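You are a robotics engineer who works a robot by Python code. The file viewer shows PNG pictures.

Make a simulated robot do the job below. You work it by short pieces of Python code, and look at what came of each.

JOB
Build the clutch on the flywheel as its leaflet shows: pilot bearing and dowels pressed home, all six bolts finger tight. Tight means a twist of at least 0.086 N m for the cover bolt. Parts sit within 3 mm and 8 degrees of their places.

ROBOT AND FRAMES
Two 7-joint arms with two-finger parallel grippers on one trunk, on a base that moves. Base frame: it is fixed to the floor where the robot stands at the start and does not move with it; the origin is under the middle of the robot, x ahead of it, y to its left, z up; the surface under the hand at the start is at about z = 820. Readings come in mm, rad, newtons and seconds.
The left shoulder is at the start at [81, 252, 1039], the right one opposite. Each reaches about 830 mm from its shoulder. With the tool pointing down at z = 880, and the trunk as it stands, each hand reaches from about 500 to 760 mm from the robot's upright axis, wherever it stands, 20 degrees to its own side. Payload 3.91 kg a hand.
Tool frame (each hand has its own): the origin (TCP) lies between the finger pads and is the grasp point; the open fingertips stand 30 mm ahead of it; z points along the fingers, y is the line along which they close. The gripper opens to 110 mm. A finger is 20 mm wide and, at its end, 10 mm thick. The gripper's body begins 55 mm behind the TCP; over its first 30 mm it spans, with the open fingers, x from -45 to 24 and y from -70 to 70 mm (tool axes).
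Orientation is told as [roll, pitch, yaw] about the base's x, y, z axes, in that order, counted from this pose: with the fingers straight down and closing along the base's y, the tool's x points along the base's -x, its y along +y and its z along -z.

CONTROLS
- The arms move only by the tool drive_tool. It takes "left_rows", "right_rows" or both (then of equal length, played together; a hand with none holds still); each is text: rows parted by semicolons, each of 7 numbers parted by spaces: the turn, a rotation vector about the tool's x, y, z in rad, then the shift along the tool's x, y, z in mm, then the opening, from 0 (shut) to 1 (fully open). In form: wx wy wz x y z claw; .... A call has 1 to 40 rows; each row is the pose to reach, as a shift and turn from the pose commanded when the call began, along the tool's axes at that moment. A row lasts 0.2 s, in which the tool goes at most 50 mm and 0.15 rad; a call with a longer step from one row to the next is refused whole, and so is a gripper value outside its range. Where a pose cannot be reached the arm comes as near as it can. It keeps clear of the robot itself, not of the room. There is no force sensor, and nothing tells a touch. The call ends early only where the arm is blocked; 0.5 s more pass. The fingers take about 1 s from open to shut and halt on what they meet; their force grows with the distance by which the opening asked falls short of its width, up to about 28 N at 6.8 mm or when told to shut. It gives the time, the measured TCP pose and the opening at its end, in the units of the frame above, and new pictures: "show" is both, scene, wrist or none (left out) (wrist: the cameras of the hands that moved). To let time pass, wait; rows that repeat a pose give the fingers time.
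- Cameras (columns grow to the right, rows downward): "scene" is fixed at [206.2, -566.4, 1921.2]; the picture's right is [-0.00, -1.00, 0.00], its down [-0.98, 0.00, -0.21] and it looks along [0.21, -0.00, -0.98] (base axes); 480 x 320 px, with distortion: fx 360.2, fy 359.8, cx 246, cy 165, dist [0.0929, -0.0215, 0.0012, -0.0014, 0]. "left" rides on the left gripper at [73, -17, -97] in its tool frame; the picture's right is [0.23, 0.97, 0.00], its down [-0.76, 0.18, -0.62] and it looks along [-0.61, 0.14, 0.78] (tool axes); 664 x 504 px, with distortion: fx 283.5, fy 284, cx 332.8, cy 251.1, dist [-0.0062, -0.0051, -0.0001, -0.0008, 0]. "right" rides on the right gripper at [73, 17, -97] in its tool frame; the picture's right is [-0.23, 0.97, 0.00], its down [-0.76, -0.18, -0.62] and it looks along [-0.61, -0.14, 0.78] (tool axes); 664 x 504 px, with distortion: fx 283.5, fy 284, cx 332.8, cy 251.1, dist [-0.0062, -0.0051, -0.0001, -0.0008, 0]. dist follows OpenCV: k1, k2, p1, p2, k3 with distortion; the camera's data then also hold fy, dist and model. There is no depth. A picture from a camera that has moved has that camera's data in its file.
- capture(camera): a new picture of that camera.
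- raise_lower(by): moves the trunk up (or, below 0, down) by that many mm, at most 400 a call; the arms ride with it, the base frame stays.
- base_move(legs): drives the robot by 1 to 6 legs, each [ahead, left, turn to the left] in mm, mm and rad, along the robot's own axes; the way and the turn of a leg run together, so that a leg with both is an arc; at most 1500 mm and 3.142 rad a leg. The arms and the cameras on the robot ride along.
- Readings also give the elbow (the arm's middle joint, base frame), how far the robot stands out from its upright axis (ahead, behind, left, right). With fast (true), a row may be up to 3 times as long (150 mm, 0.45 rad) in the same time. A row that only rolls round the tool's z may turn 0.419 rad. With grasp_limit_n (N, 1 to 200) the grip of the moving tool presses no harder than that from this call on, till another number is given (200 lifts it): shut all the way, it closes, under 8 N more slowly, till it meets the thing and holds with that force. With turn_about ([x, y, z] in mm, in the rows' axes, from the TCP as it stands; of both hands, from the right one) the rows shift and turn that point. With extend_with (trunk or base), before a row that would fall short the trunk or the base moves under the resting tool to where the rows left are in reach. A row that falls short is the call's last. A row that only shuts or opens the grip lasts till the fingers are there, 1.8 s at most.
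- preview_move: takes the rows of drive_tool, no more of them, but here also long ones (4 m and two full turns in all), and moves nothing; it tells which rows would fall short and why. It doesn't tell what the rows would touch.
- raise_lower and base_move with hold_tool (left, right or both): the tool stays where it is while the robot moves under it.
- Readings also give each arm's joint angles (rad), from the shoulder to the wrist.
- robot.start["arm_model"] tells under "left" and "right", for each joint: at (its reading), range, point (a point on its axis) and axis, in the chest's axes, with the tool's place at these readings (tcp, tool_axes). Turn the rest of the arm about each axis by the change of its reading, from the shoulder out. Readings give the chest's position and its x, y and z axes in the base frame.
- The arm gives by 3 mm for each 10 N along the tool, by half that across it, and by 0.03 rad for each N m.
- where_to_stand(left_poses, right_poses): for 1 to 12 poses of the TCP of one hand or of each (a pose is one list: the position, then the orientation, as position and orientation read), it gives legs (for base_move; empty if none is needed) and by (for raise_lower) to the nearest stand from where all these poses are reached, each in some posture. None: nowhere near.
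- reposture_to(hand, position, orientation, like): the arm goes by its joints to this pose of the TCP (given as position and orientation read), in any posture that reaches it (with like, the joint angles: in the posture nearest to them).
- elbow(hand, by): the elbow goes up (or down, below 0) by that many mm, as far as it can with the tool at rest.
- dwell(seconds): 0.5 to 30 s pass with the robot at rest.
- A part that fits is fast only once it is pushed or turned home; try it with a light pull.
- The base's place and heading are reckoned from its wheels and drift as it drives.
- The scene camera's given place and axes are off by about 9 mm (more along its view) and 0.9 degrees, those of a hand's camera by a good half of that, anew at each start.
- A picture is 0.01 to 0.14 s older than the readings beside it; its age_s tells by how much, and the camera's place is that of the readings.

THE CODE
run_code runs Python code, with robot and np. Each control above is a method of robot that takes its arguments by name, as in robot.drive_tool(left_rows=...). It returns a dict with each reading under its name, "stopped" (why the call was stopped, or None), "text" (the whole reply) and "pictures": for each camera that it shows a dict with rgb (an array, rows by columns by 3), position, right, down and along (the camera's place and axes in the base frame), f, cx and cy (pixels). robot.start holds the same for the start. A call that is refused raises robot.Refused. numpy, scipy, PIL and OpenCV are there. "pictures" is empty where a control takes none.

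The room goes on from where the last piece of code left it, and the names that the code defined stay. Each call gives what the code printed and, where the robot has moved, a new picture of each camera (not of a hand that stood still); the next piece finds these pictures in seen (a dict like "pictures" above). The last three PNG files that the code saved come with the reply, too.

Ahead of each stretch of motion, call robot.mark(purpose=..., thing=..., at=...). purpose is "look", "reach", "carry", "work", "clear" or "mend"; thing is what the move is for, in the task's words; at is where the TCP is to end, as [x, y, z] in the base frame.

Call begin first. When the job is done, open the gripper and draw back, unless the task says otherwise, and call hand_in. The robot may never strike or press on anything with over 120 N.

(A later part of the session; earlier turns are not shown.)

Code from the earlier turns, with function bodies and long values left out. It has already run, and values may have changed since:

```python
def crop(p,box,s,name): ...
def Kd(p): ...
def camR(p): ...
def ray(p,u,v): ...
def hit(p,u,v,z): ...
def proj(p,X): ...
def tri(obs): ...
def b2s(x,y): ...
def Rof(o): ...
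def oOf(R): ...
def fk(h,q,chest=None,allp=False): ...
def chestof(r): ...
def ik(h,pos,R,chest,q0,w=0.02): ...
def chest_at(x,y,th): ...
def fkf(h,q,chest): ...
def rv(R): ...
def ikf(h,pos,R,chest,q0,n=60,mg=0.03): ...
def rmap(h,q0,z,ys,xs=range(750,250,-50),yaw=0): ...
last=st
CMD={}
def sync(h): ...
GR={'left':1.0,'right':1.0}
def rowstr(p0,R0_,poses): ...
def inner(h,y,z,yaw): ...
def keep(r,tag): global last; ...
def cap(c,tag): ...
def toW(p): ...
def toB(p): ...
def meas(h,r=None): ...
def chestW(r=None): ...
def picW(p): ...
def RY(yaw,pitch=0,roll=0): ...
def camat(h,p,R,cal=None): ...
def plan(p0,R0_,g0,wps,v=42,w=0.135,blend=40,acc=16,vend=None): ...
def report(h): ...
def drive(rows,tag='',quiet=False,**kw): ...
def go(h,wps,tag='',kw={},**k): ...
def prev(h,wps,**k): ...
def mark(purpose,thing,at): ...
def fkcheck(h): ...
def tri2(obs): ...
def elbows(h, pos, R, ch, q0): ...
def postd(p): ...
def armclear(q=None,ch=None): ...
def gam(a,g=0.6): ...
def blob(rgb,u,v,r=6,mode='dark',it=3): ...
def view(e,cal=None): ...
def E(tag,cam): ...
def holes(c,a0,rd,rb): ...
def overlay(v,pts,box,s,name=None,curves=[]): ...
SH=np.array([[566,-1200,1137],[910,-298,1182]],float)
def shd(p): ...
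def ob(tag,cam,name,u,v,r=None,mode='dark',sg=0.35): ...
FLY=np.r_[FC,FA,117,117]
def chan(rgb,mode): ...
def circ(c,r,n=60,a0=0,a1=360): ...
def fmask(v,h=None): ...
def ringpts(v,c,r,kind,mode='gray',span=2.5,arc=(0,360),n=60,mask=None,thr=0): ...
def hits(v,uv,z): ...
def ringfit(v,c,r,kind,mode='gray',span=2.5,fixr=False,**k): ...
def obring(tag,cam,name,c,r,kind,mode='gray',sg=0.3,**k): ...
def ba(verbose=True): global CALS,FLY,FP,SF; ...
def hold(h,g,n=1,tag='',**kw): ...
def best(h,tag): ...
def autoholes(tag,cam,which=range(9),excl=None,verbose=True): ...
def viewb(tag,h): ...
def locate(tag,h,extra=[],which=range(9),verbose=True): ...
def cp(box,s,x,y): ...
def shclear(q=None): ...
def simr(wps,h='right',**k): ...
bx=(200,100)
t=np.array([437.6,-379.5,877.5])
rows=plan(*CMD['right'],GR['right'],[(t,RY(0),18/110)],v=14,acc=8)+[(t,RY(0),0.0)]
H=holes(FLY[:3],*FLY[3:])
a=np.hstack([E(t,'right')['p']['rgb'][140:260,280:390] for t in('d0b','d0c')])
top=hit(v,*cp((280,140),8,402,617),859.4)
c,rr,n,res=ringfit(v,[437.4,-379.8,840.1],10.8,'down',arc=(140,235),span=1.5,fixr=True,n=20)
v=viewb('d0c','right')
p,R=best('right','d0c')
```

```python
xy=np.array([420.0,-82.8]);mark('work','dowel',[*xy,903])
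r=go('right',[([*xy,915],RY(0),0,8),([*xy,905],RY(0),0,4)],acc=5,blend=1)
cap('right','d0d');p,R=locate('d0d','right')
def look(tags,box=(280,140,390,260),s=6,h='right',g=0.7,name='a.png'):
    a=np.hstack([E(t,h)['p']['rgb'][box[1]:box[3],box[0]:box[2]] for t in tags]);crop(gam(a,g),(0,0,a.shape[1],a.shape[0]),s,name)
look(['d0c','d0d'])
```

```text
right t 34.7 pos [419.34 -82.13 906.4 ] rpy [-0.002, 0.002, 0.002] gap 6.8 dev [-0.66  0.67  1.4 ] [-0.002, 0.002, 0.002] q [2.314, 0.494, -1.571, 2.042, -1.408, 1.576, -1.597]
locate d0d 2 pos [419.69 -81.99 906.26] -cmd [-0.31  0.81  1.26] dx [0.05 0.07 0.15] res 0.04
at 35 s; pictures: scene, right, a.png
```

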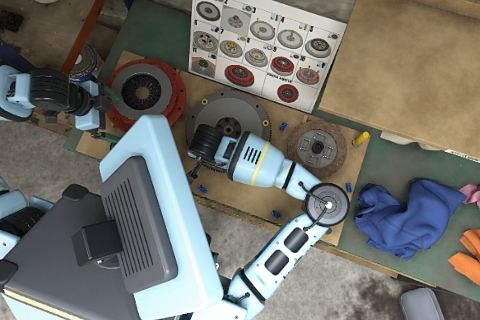

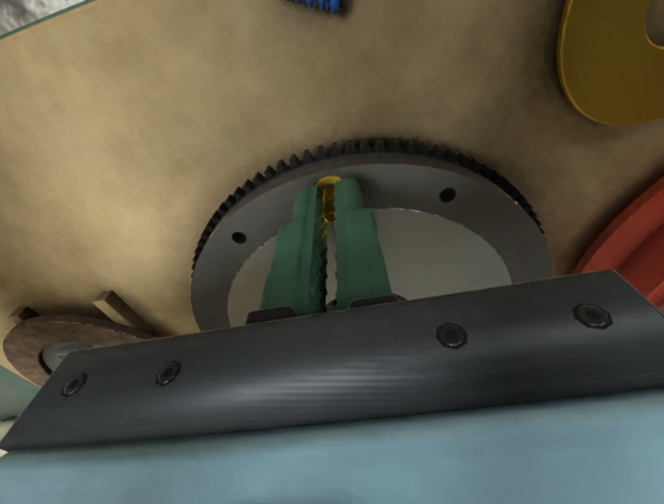

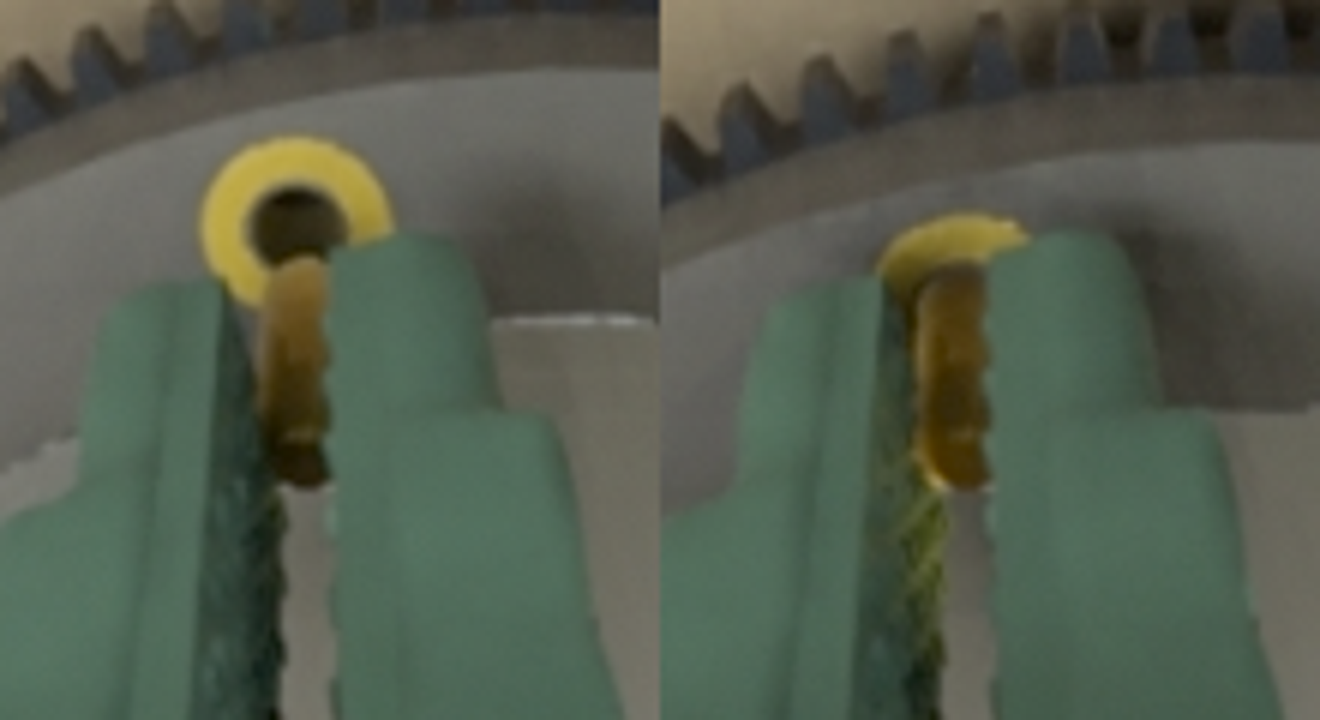

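```python
mark('work','dowel',[*xy,901])
r=go('right',[([*xy,896],RY(0),0,4)],acc=5,blend=1)
cap('right','d0e');p,R=locate('d0e','right')
look(['d0d','d0e'])
```

```text
right t 35.6 pos [419.59 -81.08 900.9 ] rpy [0.002, 0.0, 0.002] gap 6.8 dev [-0.41  1.72  4.9 ] [0.002, 0.0, 0.002] q [2.302, 0.499, -1.576, 2.047, -1.426, 1.567, -1.595]
locate d0e 2 pos [419.55 -82.16 900.81] -cmd [-0.45  0.64  4.81] dx [-0.23 -0.63  0.04] res 0.04
at 36 s; pictures: scene, right, a.png
```

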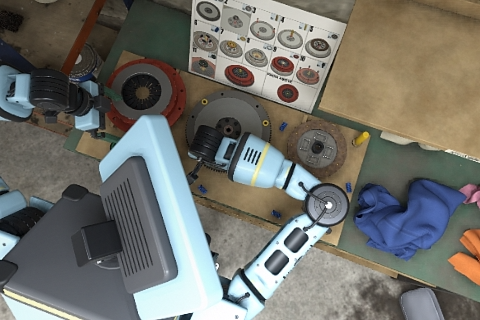

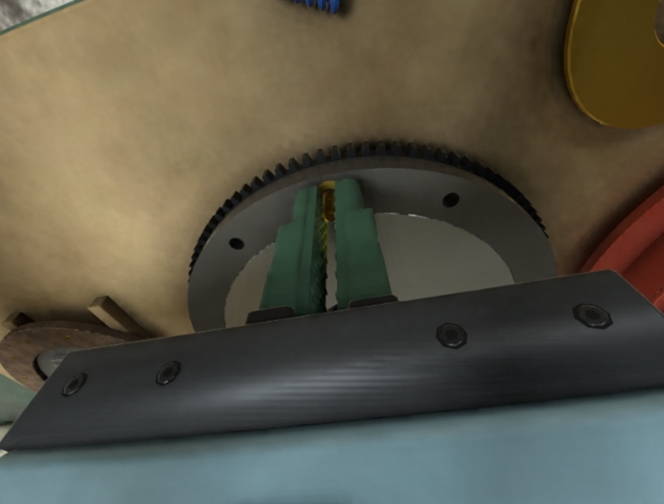

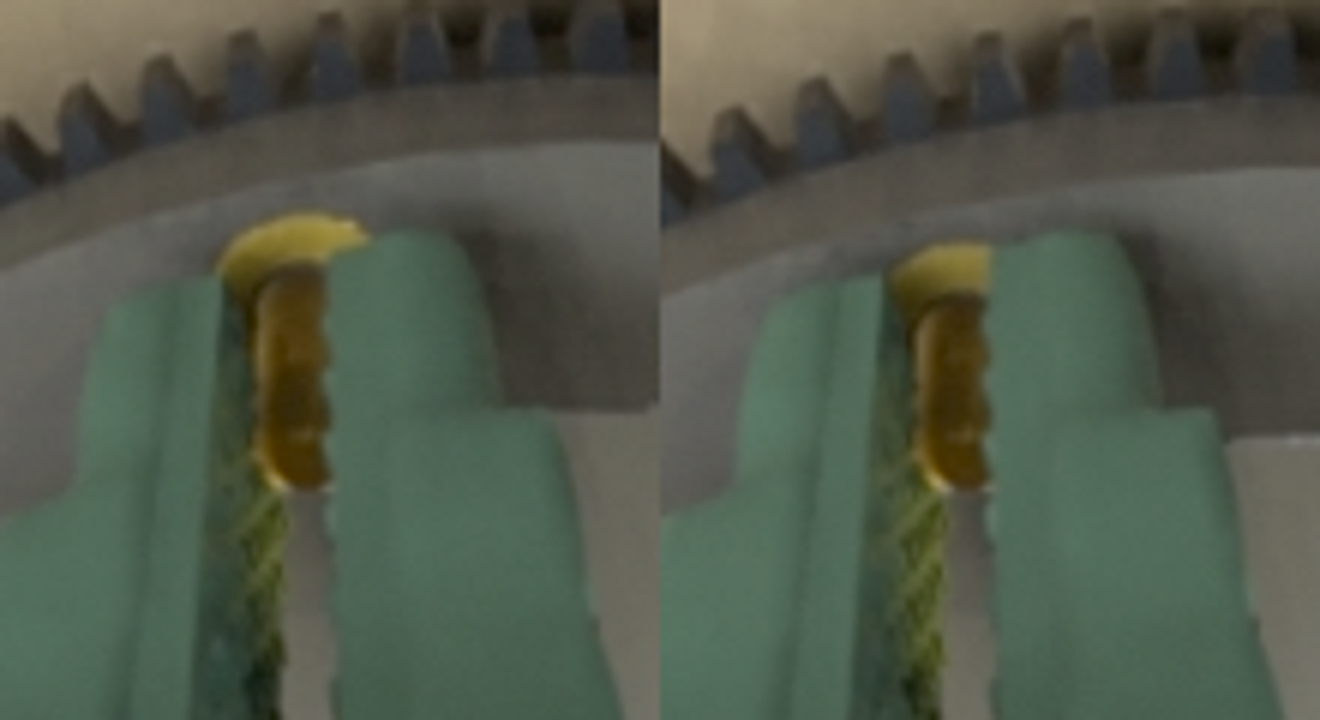

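```python
r=drive({'right':[(np.array([*xy,z]),RY(0),0) for z in(893.5,891.5)]})
cap('right','d0f');p,R=locate('d0f','right')
zc=p[2]
mark('work','dowel (light pull)',[*xy,zc])
r=drive({'right':[(np.array([*xy,z]),RY(0),0) for z in(zc-4,zc,zc+2.2)]})
cap('right','d0g');p,R=locate('d0g','right')
look(['d0e','d0f','d0g'],s=5)
```

```text
right t 36.4 pos [420.03 -82.84 895.9 ] rpy [0.004, -0.001, 0.002] gap 6.8 dev [ 0.03 -0.04  4.4 ] [0.004, -0.001, 0.002] q [2.295, 0.499, -1.581, 2.051, -1.436, 1.56, -1.595]
locate d0f 2 pos [419.55 -82.25 896.44] -cmd [-0.45  0.55  4.94] dx [-0.14  0.21  0.13] res 0.06
right t 37.1 pos [420.13 -82.8  895.9 ] rpy [0.002, 0.002, 0.002] gap 6.8 dev [ 0.13 -0.   -2.74] [0.002, 0.002, 0.002] q [2.295, 0.497, -1.58, 2.051, -1.433, 1.564, -1.593]
locate d0g 2 pos [419.62 -82.19 896.51] -cmd [-0.38  0.61 -2.14] dx [0.27 0.52 0.35] res 0.03
at 37 s; pictures: scene, right, a.png
```

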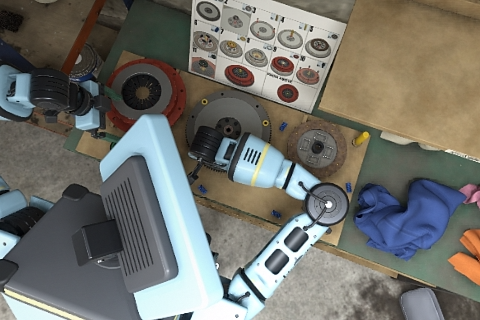

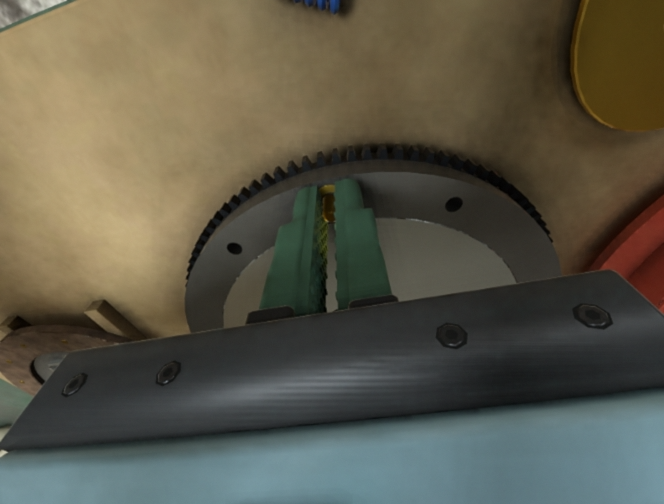

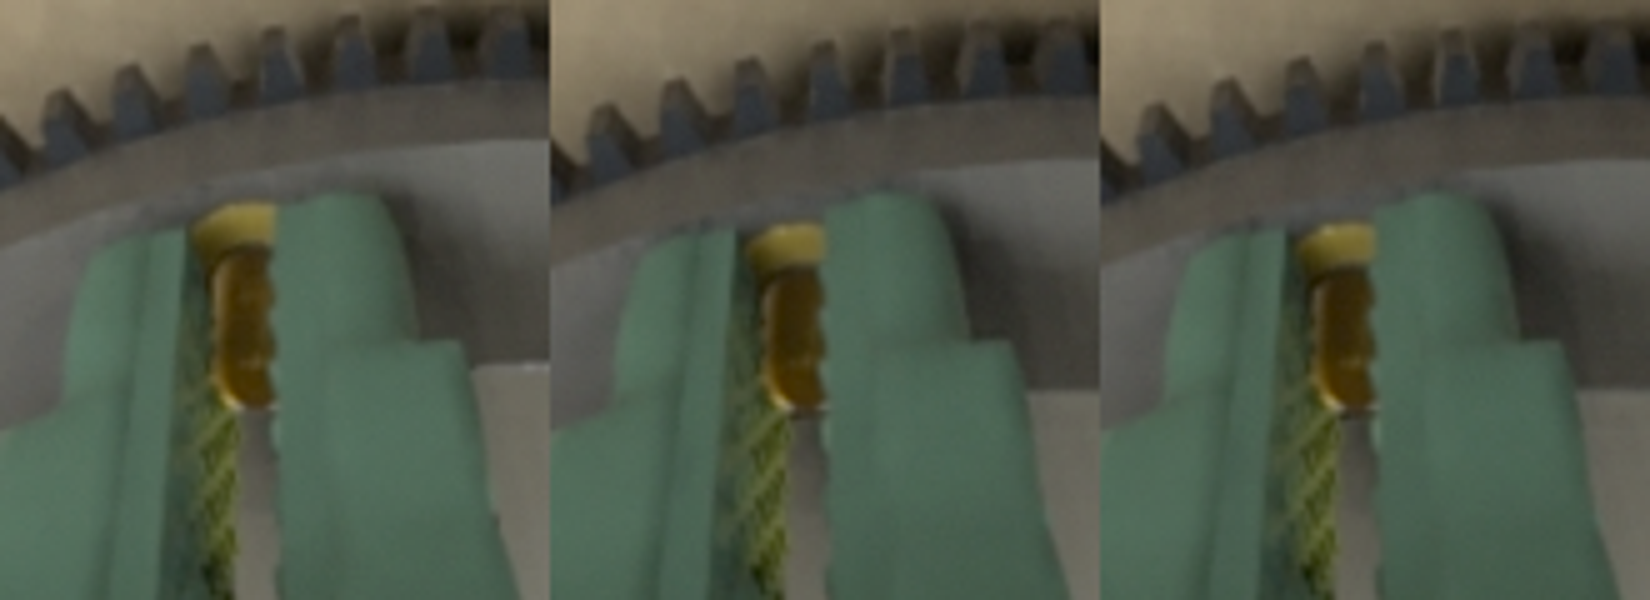

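```python
mark('work','dowel',[*xy,899])
A=lambda z:np.array([*xy,z])
rows=[(A(897),RY(0),0),(A(897),RY(0),13/110),(A(902),RY(0),13/110),(A(902),RY(0),0)]+[(A(z),RY(0),0) for z in(899,896,893,891)]
r=drive({'right':rows})
cap('right','d0h');p,R=locate('d0h','right')
look(['d0g','d0h'],s=6)
```

```text
right t 39.4 pos [419.97 -82.11 898.4 ] rpy [0.003, -0.004, 0.0] gap 6.8 dev [-0.03  0.69  7.4 ] [0.003, -0.004, 0.0] q [2.295, 0.499, -1.573, 2.051, -1.435, 1.567, -1.593]
locate d0h 2 pos [419.53 -82.14 899.49] -cmd [-0.47  0.66  8.49] dx [-0.16  0.49  0.74] res 0.07
at 39 s; pictures: scene, right, a.png
```

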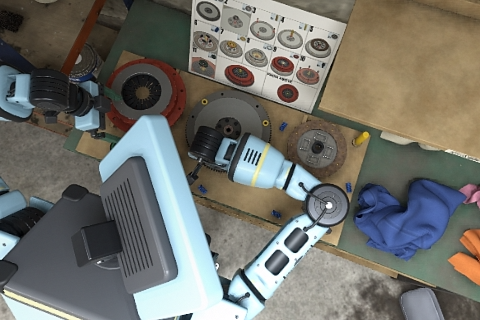

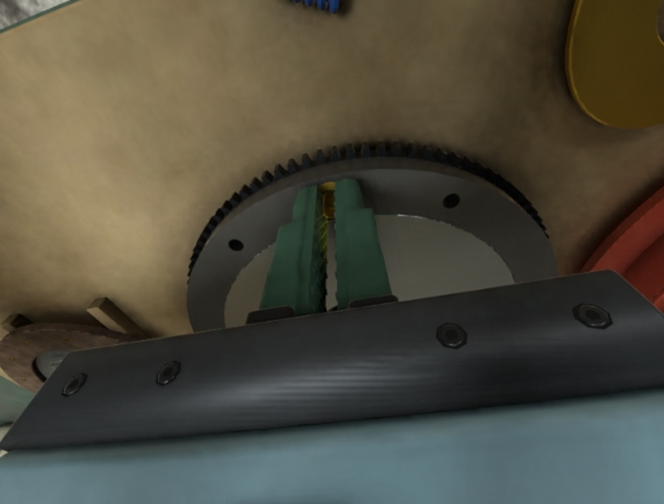

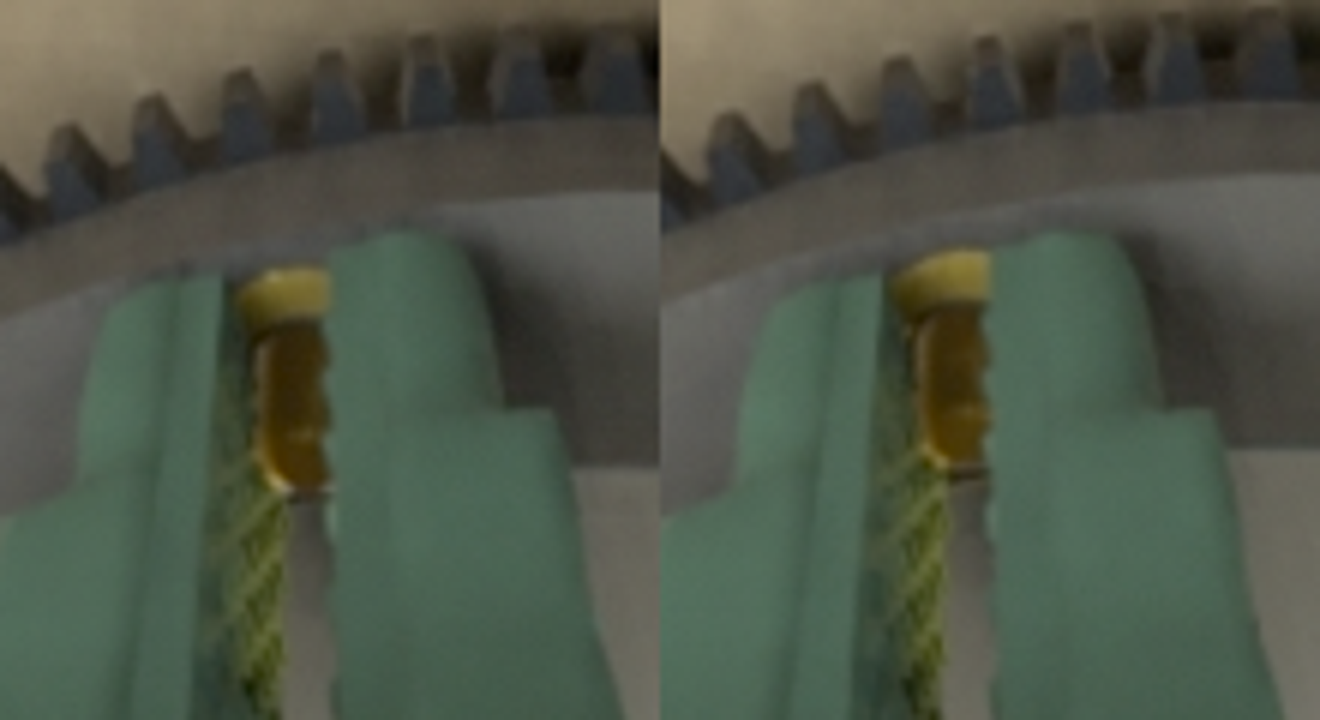

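```python
mark('work','dowel',[*xy,910])
rows=[(A(899),RY(0),0),(A(899),RY(0),14/110),(A(906),RY(0),14/110),(A(914),RY(0),14/110)]
r=drive({'right':rows});cap('right','d0i');p,R=locate('d0i','right')
v=viewb('d0i','right');v['rgb']=gam(v['rgb'],.7)
overlay(v,[H[0]+[0,0,14]],(305,160,355,230),12,'a.png',[circ(H[0]+[0,0,14],2.6,20),circ(H[0]+[0,0,12.5],4,20),circ(H[0],4.5,20)]);
```

```text
right t 40.8 pos [419.33 -80.96 913.9 ] rpy [0.001, 0.003, 0.002] gap 13.5 dev [-0.67  1.84 -0.1 ] [0.001, 0.003, 0.002] q [2.314, 0.496, -1.548, 2.04, -1.398, 1.593, -1.595]
locate d0i 2 pos [419.33 -81.89 914.09] -cmd [-0.67  0.91  0.09] dx [-0.1  -0.14 -0.28] res 0.05
at 41 s; pictures: scene, right, a.png
```

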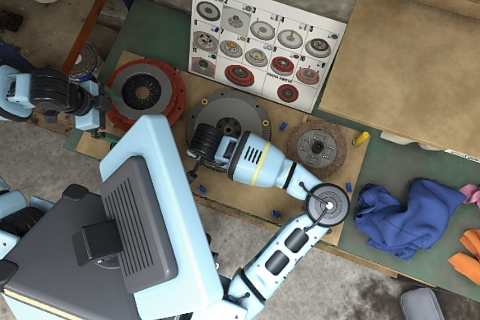

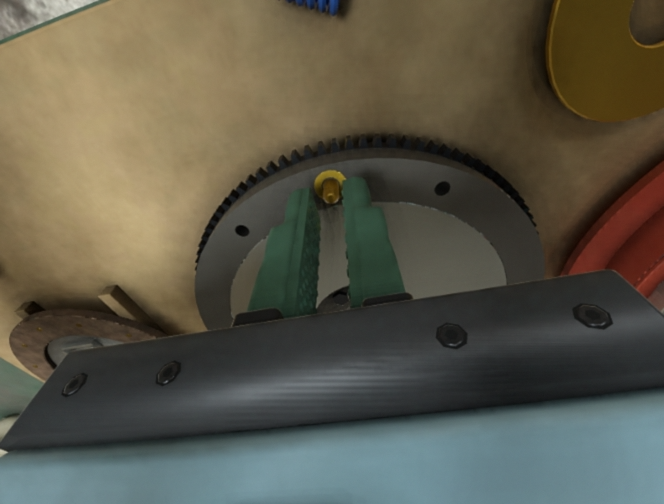

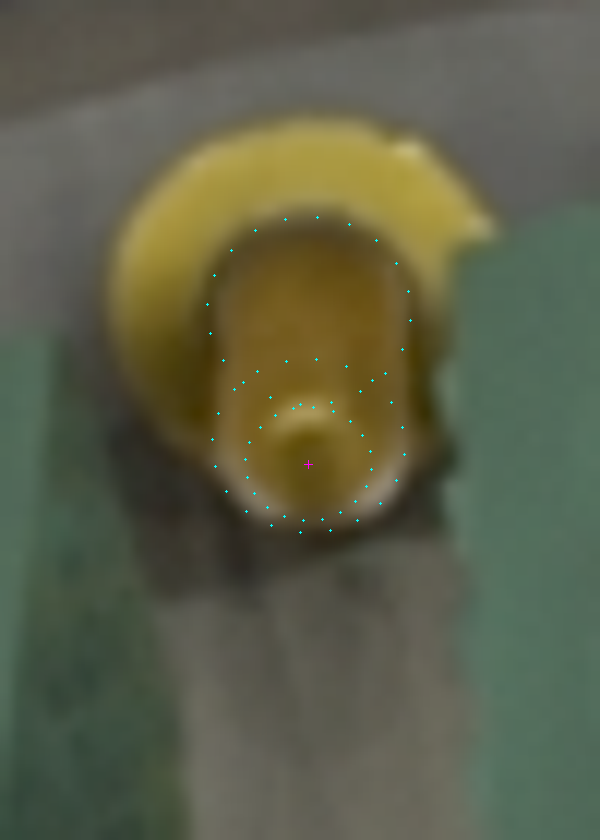

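```python
mark('work','dowel',[*xy,910])
rows=[(A(914),RY(0),0)]+[(A(z),RY(0),0) for z in(910,906,902,898)]
r=drive({'right':rows});cap('right','d0j');p,R=locate('d0j','right')
print('tip z',p[2]-29.5)
```

```text
right t 42.3 pos [419.12 -81.25 908.6 ] rpy [0.004, -0.006, 0.002] gap 0.1 dev [-0.88  1.55 10.6 ] [0.004, -0.006, 0.002] q [2.334, 0.497, -1.574, 2.046, -1.4, 1.567, -1.597]
locate d0j 2 pos [419.7  -81.54 909.17] -cmd [-0.3   1.26 11.17] dx [0.58 0.05 0.72] res 0.06
tip z 879.6675724218588
at 42 s; pictures: scene, right
```

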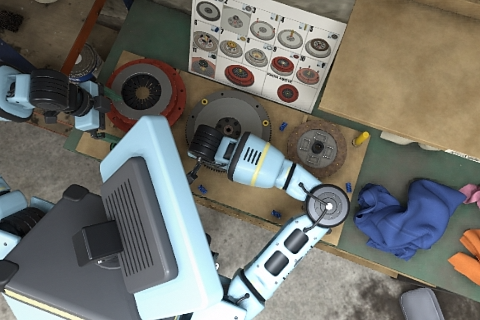

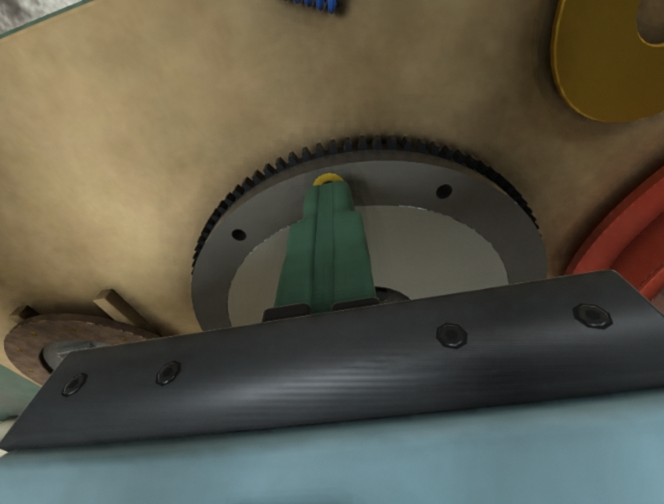

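```python
def fetch(h,via,t,R,g,blend=22,**k):
    rows=plan(*CMD[h],GR[h],via+[(t,R,g,14)],blend=blend,acc=14,**k)+[(np.array(t,float),R,0.0)]
    return drive({h:rows})
t=np.array([437.9,-419.9,881.5]);mark('reach','dowel',t)
fetch('right',[(A(911),RY(0),0,16),(A(940),RY(0),0.04),([437.9,-419.9,930],RY(0),20/110),(t+[0,0,18],RY(0),20/110,25)],t,RY(0),20/110)
cap('right','d1b');print(E('d1b','right') and view(E('d1b','right')) and E('d1b','right')['pose'][0])
if 5<last['right_finger_gap']<9:
    t2=H[2]+[0,0,48+12];mark('carry','dowel',t2-[0,0,26])
    wps=[(t+[0,0,12],RY(0),0,12),(t+[0,0,75],RY(0),0),([500,-170,955],RY(0),0),(t2+[0,0,25],RY(0),0),(t2,RY(0),0,20)]
    if simr(wps,blend=18)>85:
        r=go('right',wps,blend=18)
        cap('right','d1c');p,R=locate('d1c','right')
        look(['d1b','d1c'],s=8)
```

```text
right t 46.1 pos [ 438.22 -419.19  882.1 ] rpy [0.001, 0.002, 0.003] gap 6.6 dev [0.32 0.71 0.6 ] [0.001, 0.002, 0.003] q [2.224, 1.377, -1.546, 2.007, -1.518, 1.649, -2.513]
[ 437.89 -419.37  881.81]
rows 16 clear 93 ikerr 0.2 q [ 2.29  0.01 -1.55  1.04 -1.46  1.66 -2.11] q7 -2.51..-1.96 every row is in reach
right t 49.7 pos [590.72  20.96 925.3 ] rpy [0.001, 0.002, 0.003] gap 6.6 dev [-2.09  0.79 -1.1 ] [0.001, 0.002, 0.003] q [2.309, 0.003, -1.562, 1.037, -1.445, 1.655, -2.107]
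locate d1c 3 pos [591.17  20.63 925.18] -cmd [-1.65  0.46 -1.22] dx [ 0.01 -0.29 -0.2 ] res 0.06
at 50 s; pictures: scene, right, a.png
```

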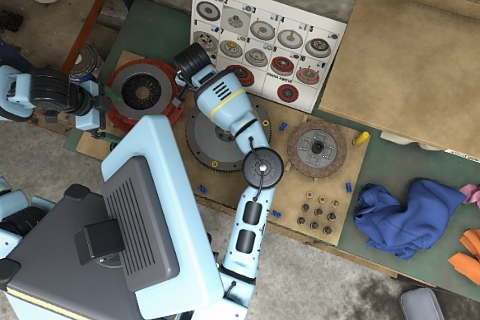

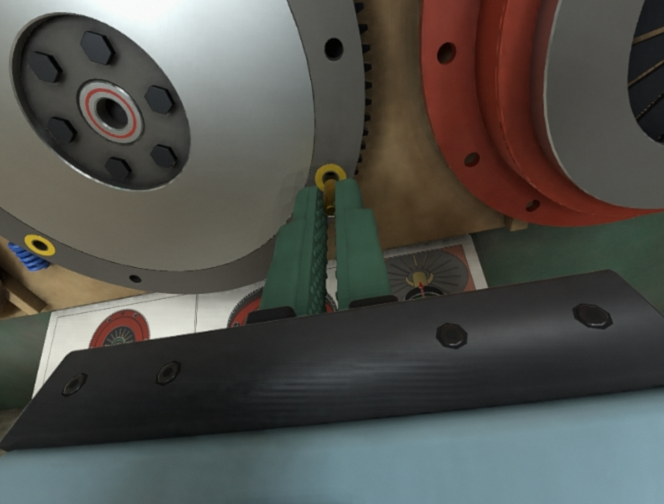

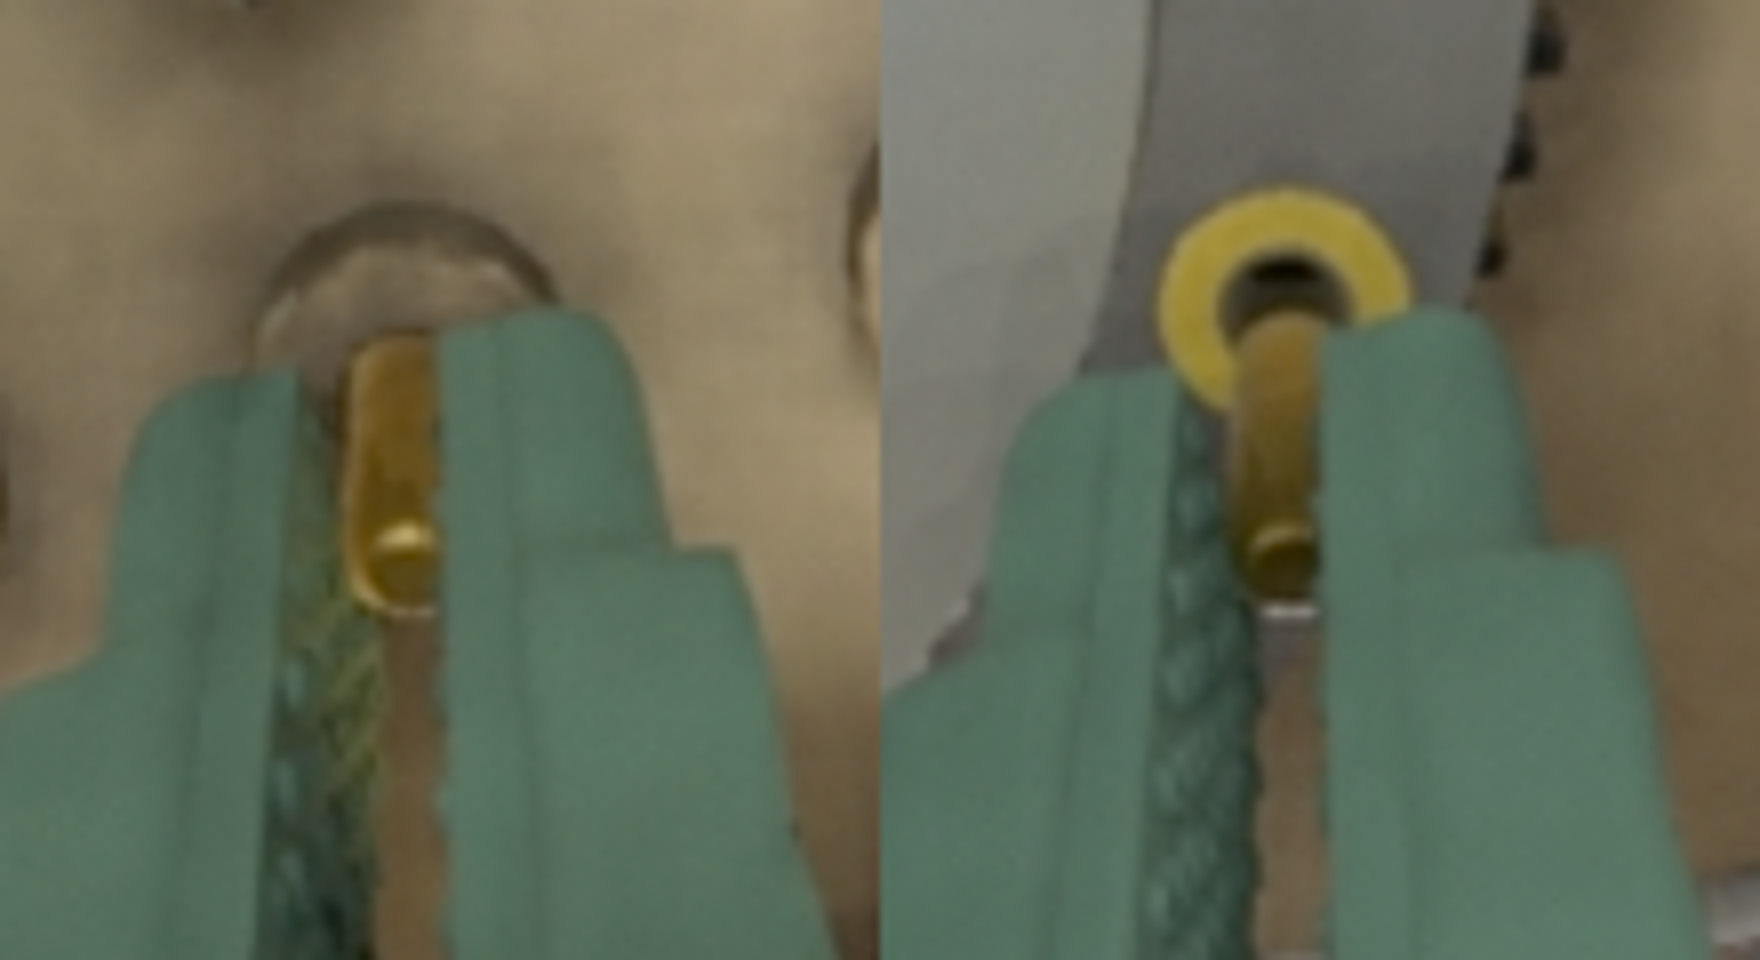

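```python
v=viewb('d1c','right');C=FLY[:3].copy()
print('recess',ringfit(v,C,40,'up',arc=(0,360)))
for z in(862.5,861.4,860.4): print(z,ringfit(v,[*C[:2],z],11.15,'ridge','red'))
def dowel_in(tag,i,R,tip_t,zseat):
    v=viewb(tag,'right');p,Rm=best('right',tag)
    c,rr,n,res=ringfit(v,H[i],8.75,'down','yellow',mask=fmask(v,'right'),arc=(oOf(R)[2]*57.3+100,oOf(R)[2]*57.3+260),fixr=True);print('hole',c-H[i],n,res)
    tip=p+Rm@tip_t;d=np.r_[(c-tip)[:2],0];print('tip',tip,'correct',d)
    b=CMD['right'][0]+d;dz=H[i][2]-tip[2]
    mark('work','dowel',b+[0,0,dz-14])
    go('right',[(b+[0,0,dz+4],R,0,8),(b+[0,0,dz-5],R,0,4)],acc=5,blend=1)
    cap('right',tag+'1');p1,_=locate(tag+'1','right');print('depth',p[2]-p1[2]+dz)
    return b+[0,0,dz]
b=dowel_in('d1c',2,RY(0),np.array([0,0,49.3]),0)
look(['d1c','d1c1'],s=6)
```

```text
recess (array([535.55, -80.18, 866.4 ]), np.float64(39.83055821978126), 60, 0.09405243110476746)
862.5 (array([535.73, -80.24, 862.5 ]), np.float64(11.028279569544043), 60, 0.02244506925729617)
861.4 (array([535.8 , -81.07, 861.4 ]), np.float64(11.106835361605013), 60, 0.022533600408075394)
860.4 (array([535.86, -81.82, 860.4 ]), np.float64(11.178251940136985), 60, 0.022613065481452033)
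hole [-0.19 -0.05  0.  ] 60 0.03904826751806478
tip [591.12  20.72 875.88] correct [ 1.51 -0.6   0.  ]
right t 50.9 pos [593.31  19.47 912.8 ] rpy [0.003, 0.006, 0.003] gap 6.6 dev [-1.02 -0.1   0.87] [0.003, 0.006, 0.003] q [2.302, 0.005, -1.595, 1.035, -1.431, 1.623, -2.114]
locate d1c1 3 pos [592.78  19.8  912.6 ] -cmd [-1.54  0.24  0.67] dx [0.02 0.8  0.49] res 0.08
depth 3.1056346308126876
at 51 s; pictures: scene, right, a.png
```

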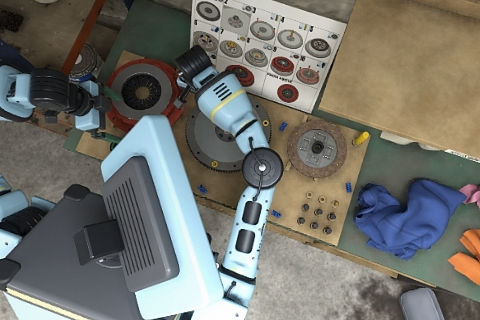

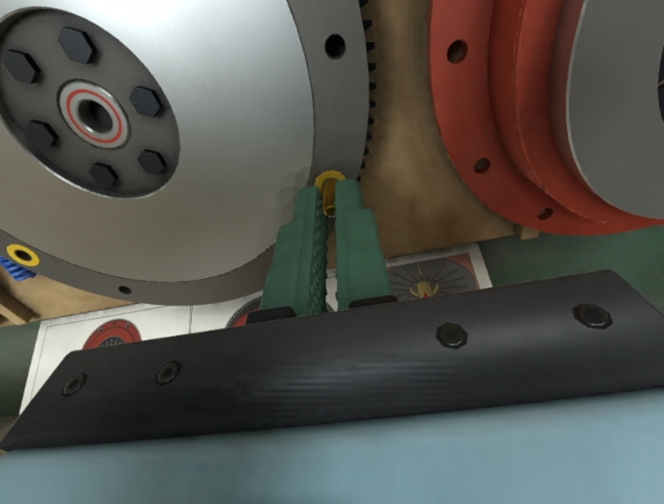

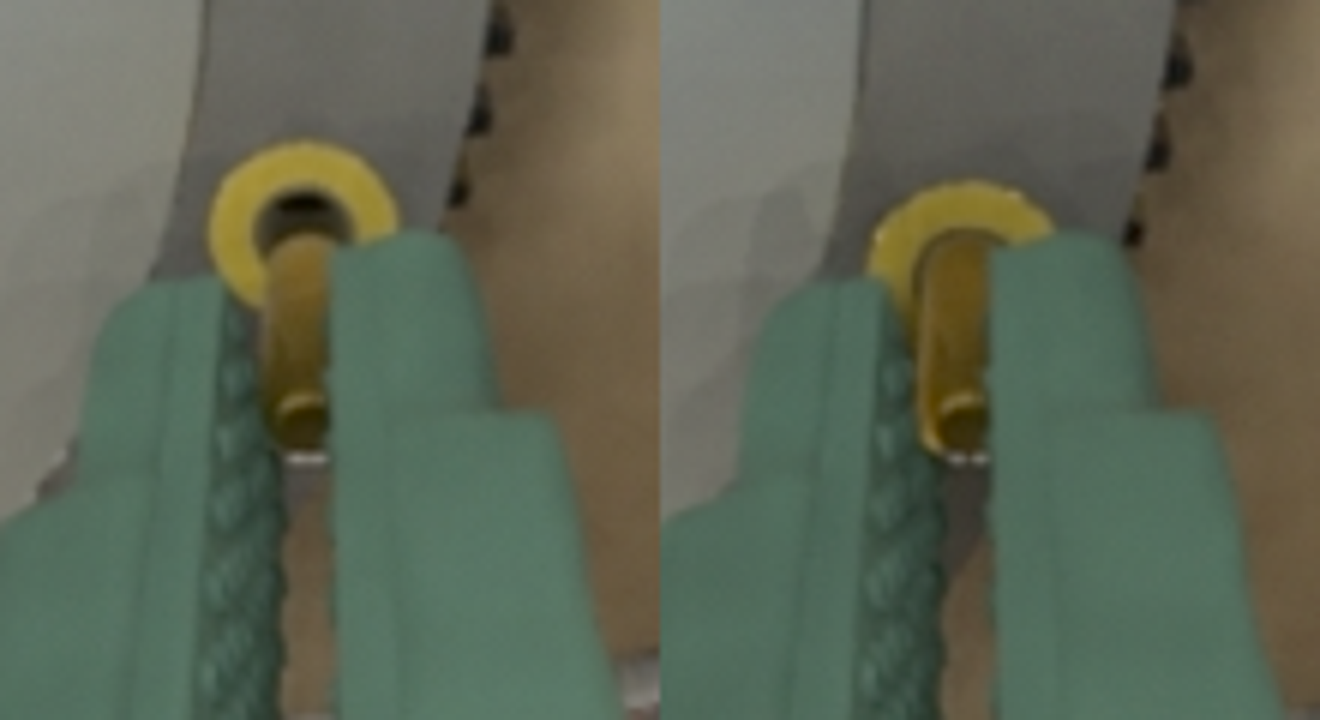

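```python
def dowel_press(tag,b,R):
    mark('work','dowel',b-[0,0,14])
    go('right',[(b-[0,0,22.5],R,0,4)],acc=5,blend=1)
    cap('right',tag+'2');p2,_=locate(tag+'2','right')
    z=CMD['right'][0]+[0,0,p2[2]-CMD['right'][0][2]]
    mark('work','dowel (light pull)',z)
    drive({'right':[(z+[0,0,d],R,0) for d in(-4,0,3)]})
    cap('right',tag+'3');p3,_=locate(tag+'3','right');print('rose',p3[2]-p2[2])
dowel_press('d1c',b,RY(0));look(['d1c1','d1c2','d1c3'],s=5)
```

```text
right t 52.2 pos [593.39  19.82 902.8 ] rpy [0.004, 0.004, 0.003] gap 6.6 dev [-0.94  0.25  8.37] [0.004, 0.004, 0.003] q [2.283, 0.009, -1.602, 1.042, -1.445, 1.606, -2.112]
locate d1c2 2 pos [592.83  19.76 901.75] -cmd [-1.49  0.2   7.32] dx [-0.11  0.41 -0.72] res 0.12
right t 53.0 pos [593.67  19.92 902.8 ] rpy [0.002, 0.006, 0.003] gap 6.6 dev [-0.65  0.36 -1.95] [0.002, 0.006, 0.003] q [2.285, 0.007, -1.6, 1.04, -1.442, 1.611, -2.114]
locate d1c3 2 pos [593.03  19.88 901.52] -cmd [-1.29  0.32 -3.23] dx [ 0.17 -0.03 -0.49] res 0.10
rose -0.2305290556798809
at 53 s; pictures: scene, right, a.png
```

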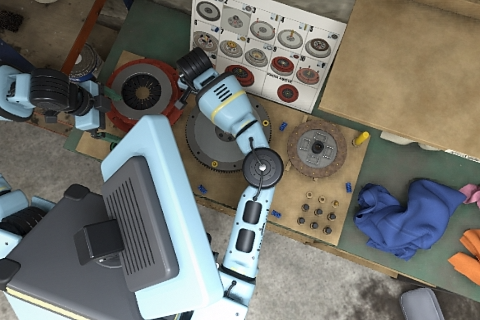

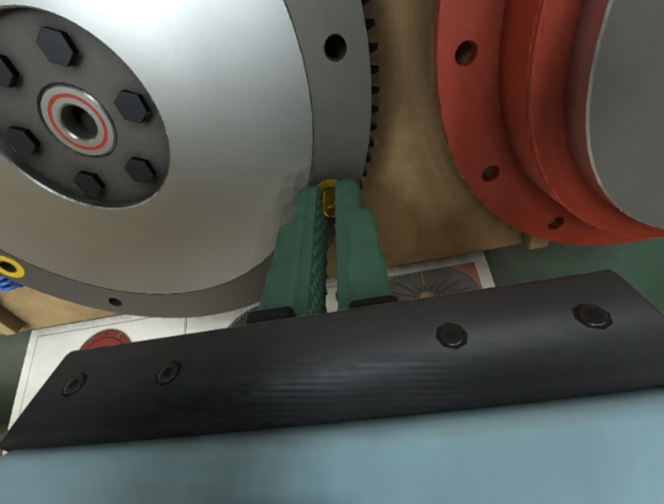

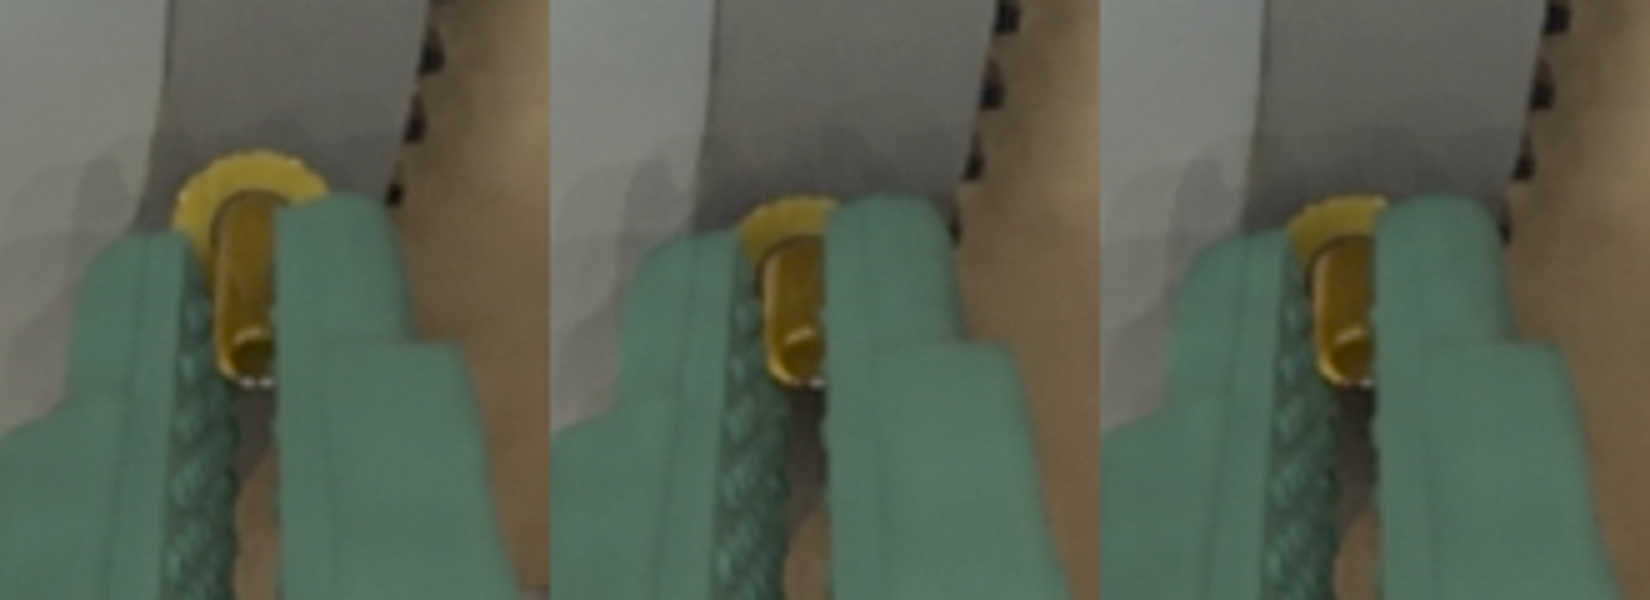

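```python
v=view(E('d1b','right'));p,R=E('d1b','right')['pose']
print(ringfit(v,[437.9,-420,840.1],10.45,'down',arc=(140,235),span=1.5,fixr=True,n=20))
print(ringfit(v,[438,-460,840.1],10.45,'down',arc=(90,220),span=2,fixr=True,n=30))
v['rgb']=gam(v['rgb']);overlay(v,[[438,-460,860.3]],(200,160,320,260),8,'a.png',[circ([438,-460,840.1],10.45,30),circ([438,-460,860.3],2.6,12)])
RT=RY(-0.785,-0.3)
t=np.array([438,-460,851.5])-RT@[0,0,29.5];t2=H[1]+[0,0,19.2+12]-RT@[0,0,29.5]
c0=CMD['right'][0]
simr([(c0+[0,0,45],RY(0),0.15),([500,-150,950],RY(-0.3,-0.1),0.18),(t+[0,0,60],RT,.18),(t,RT,.18),(t+[0,0,70],RT,.18),(t2+[-20,0,25],RT,0),(t2,RT,0),(t2-[0,0,26],RT,0)])
```

```text
(array([ 437.72, -419.31,  840.1 ]), 10.45, 20, 0.13875355152829094)
(array([ 437.99, -458.91,  840.1 ]), 10.45, 30, 0.09044652050456126)
rows 25 clear 103 ikerr 0.2 q [ 2.33  0.51 -1.68  1.62 -1.71  1.63 -1.27] q7 -2.12..-1.26 every row is in reach
at 53 s; pictures: scene, a.png
```

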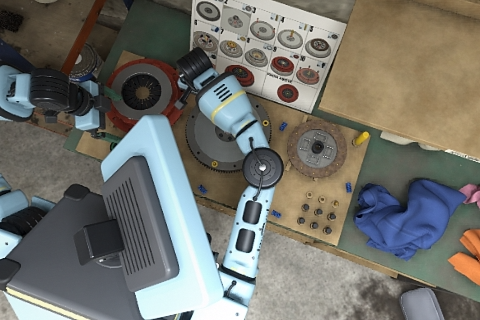

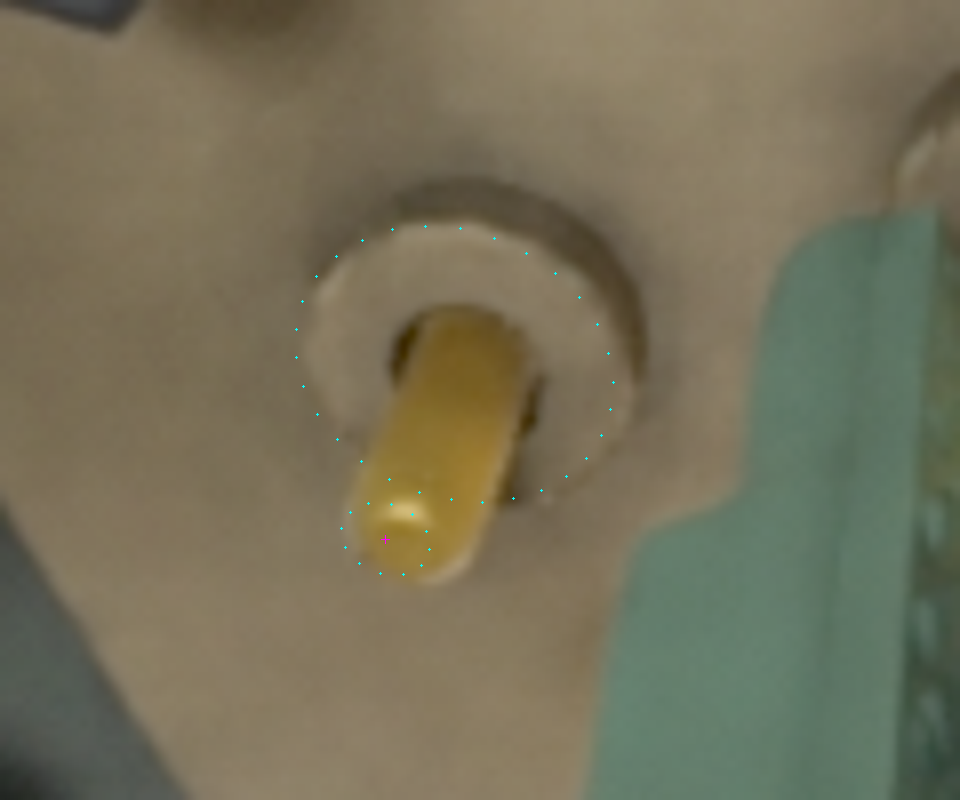

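```python
c0=CMD['right'][0]-[0,0,3]
mark('clear','dowel',c0+[0,0,40])
drive({'right':[(c0,RY(0),0),(c0,RY(0),16/110)]},quiet=True)
G2=np.array([438.1,-459.3,851.5]);t=G2-RT@[0,0,29.5];mark('reach','dowel',t)
fetch('right',[(c0+[0,0,14],RY(0),16/110,20),(c0+[-5,-5,48],RY(0),0.16),([500,-150,950],RY(-0.3,-0.1),0.18),(t+[0,0,55],RT,.18),(t+[0,0,18],RT,.18,25)],t,RT,.18)
cap('right','d2b');view(E('d2b','right'));p,R=E('d2b','right')['pose'];print(p-t)
if 5<last['right_finger_gap']<9:
    t2=H[1]+[0,0,19.2+12]-RT@[0,0,29.5];mark('carry','dowel',t2-[0,0,26])
    wps=[(t+[0,0,12],RT,0,12),(t+[0,0,70],RT,0),([470,-270,948],RT,0),(t2+[-4,0,22],RT,0),(t2,RT,0,20)]
    if simr(wps,blend=18)>90:
        r=go('right',wps,blend=18);print(shclear())
        cap('right','d2c');p,R=locate('d2c','right')
        look(['d2b','d2c'],s=8)
```

```text
right t 58.2 pos [ 432.18 -453.35  879.9 ] rpy [-0.003, -0.301, -0.779] gap 6.8 dev [ 0.25 -0.21  0.22] [-0.003, 0.001, 0.005] q [2.293, 1.491, -1.632, 2.18, -1.819, 1.595, -1.682]
[ 0.04 -1.16  0.05]
rows 13 clear 105 ikerr 0.2 q [ 2.32  0.51 -1.59  1.6  -1.71  1.71 -1.29] q7 -1.71..-1.19 every row is in reach
right t 61.2 pos [ 588.81 -174.22  925.7 ] rpy [0.001, -0.302, -0.784] gap 6.5 dev [ 0.15  0.45 -0.08] [-0.001, -0.002, 0.001] q [2.349, 0.511, -1.635, 1.606, -1.693, 1.684, -1.288]
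107.07603444205401
locate d2c 3 pos [ 588.23 -174.98  925.76] -cmd [-0.42 -0.31 -0.02] dx [-0.8  -0.48 -0.02] res 0.05
at 61 s; pictures: scene, right, a.png
```

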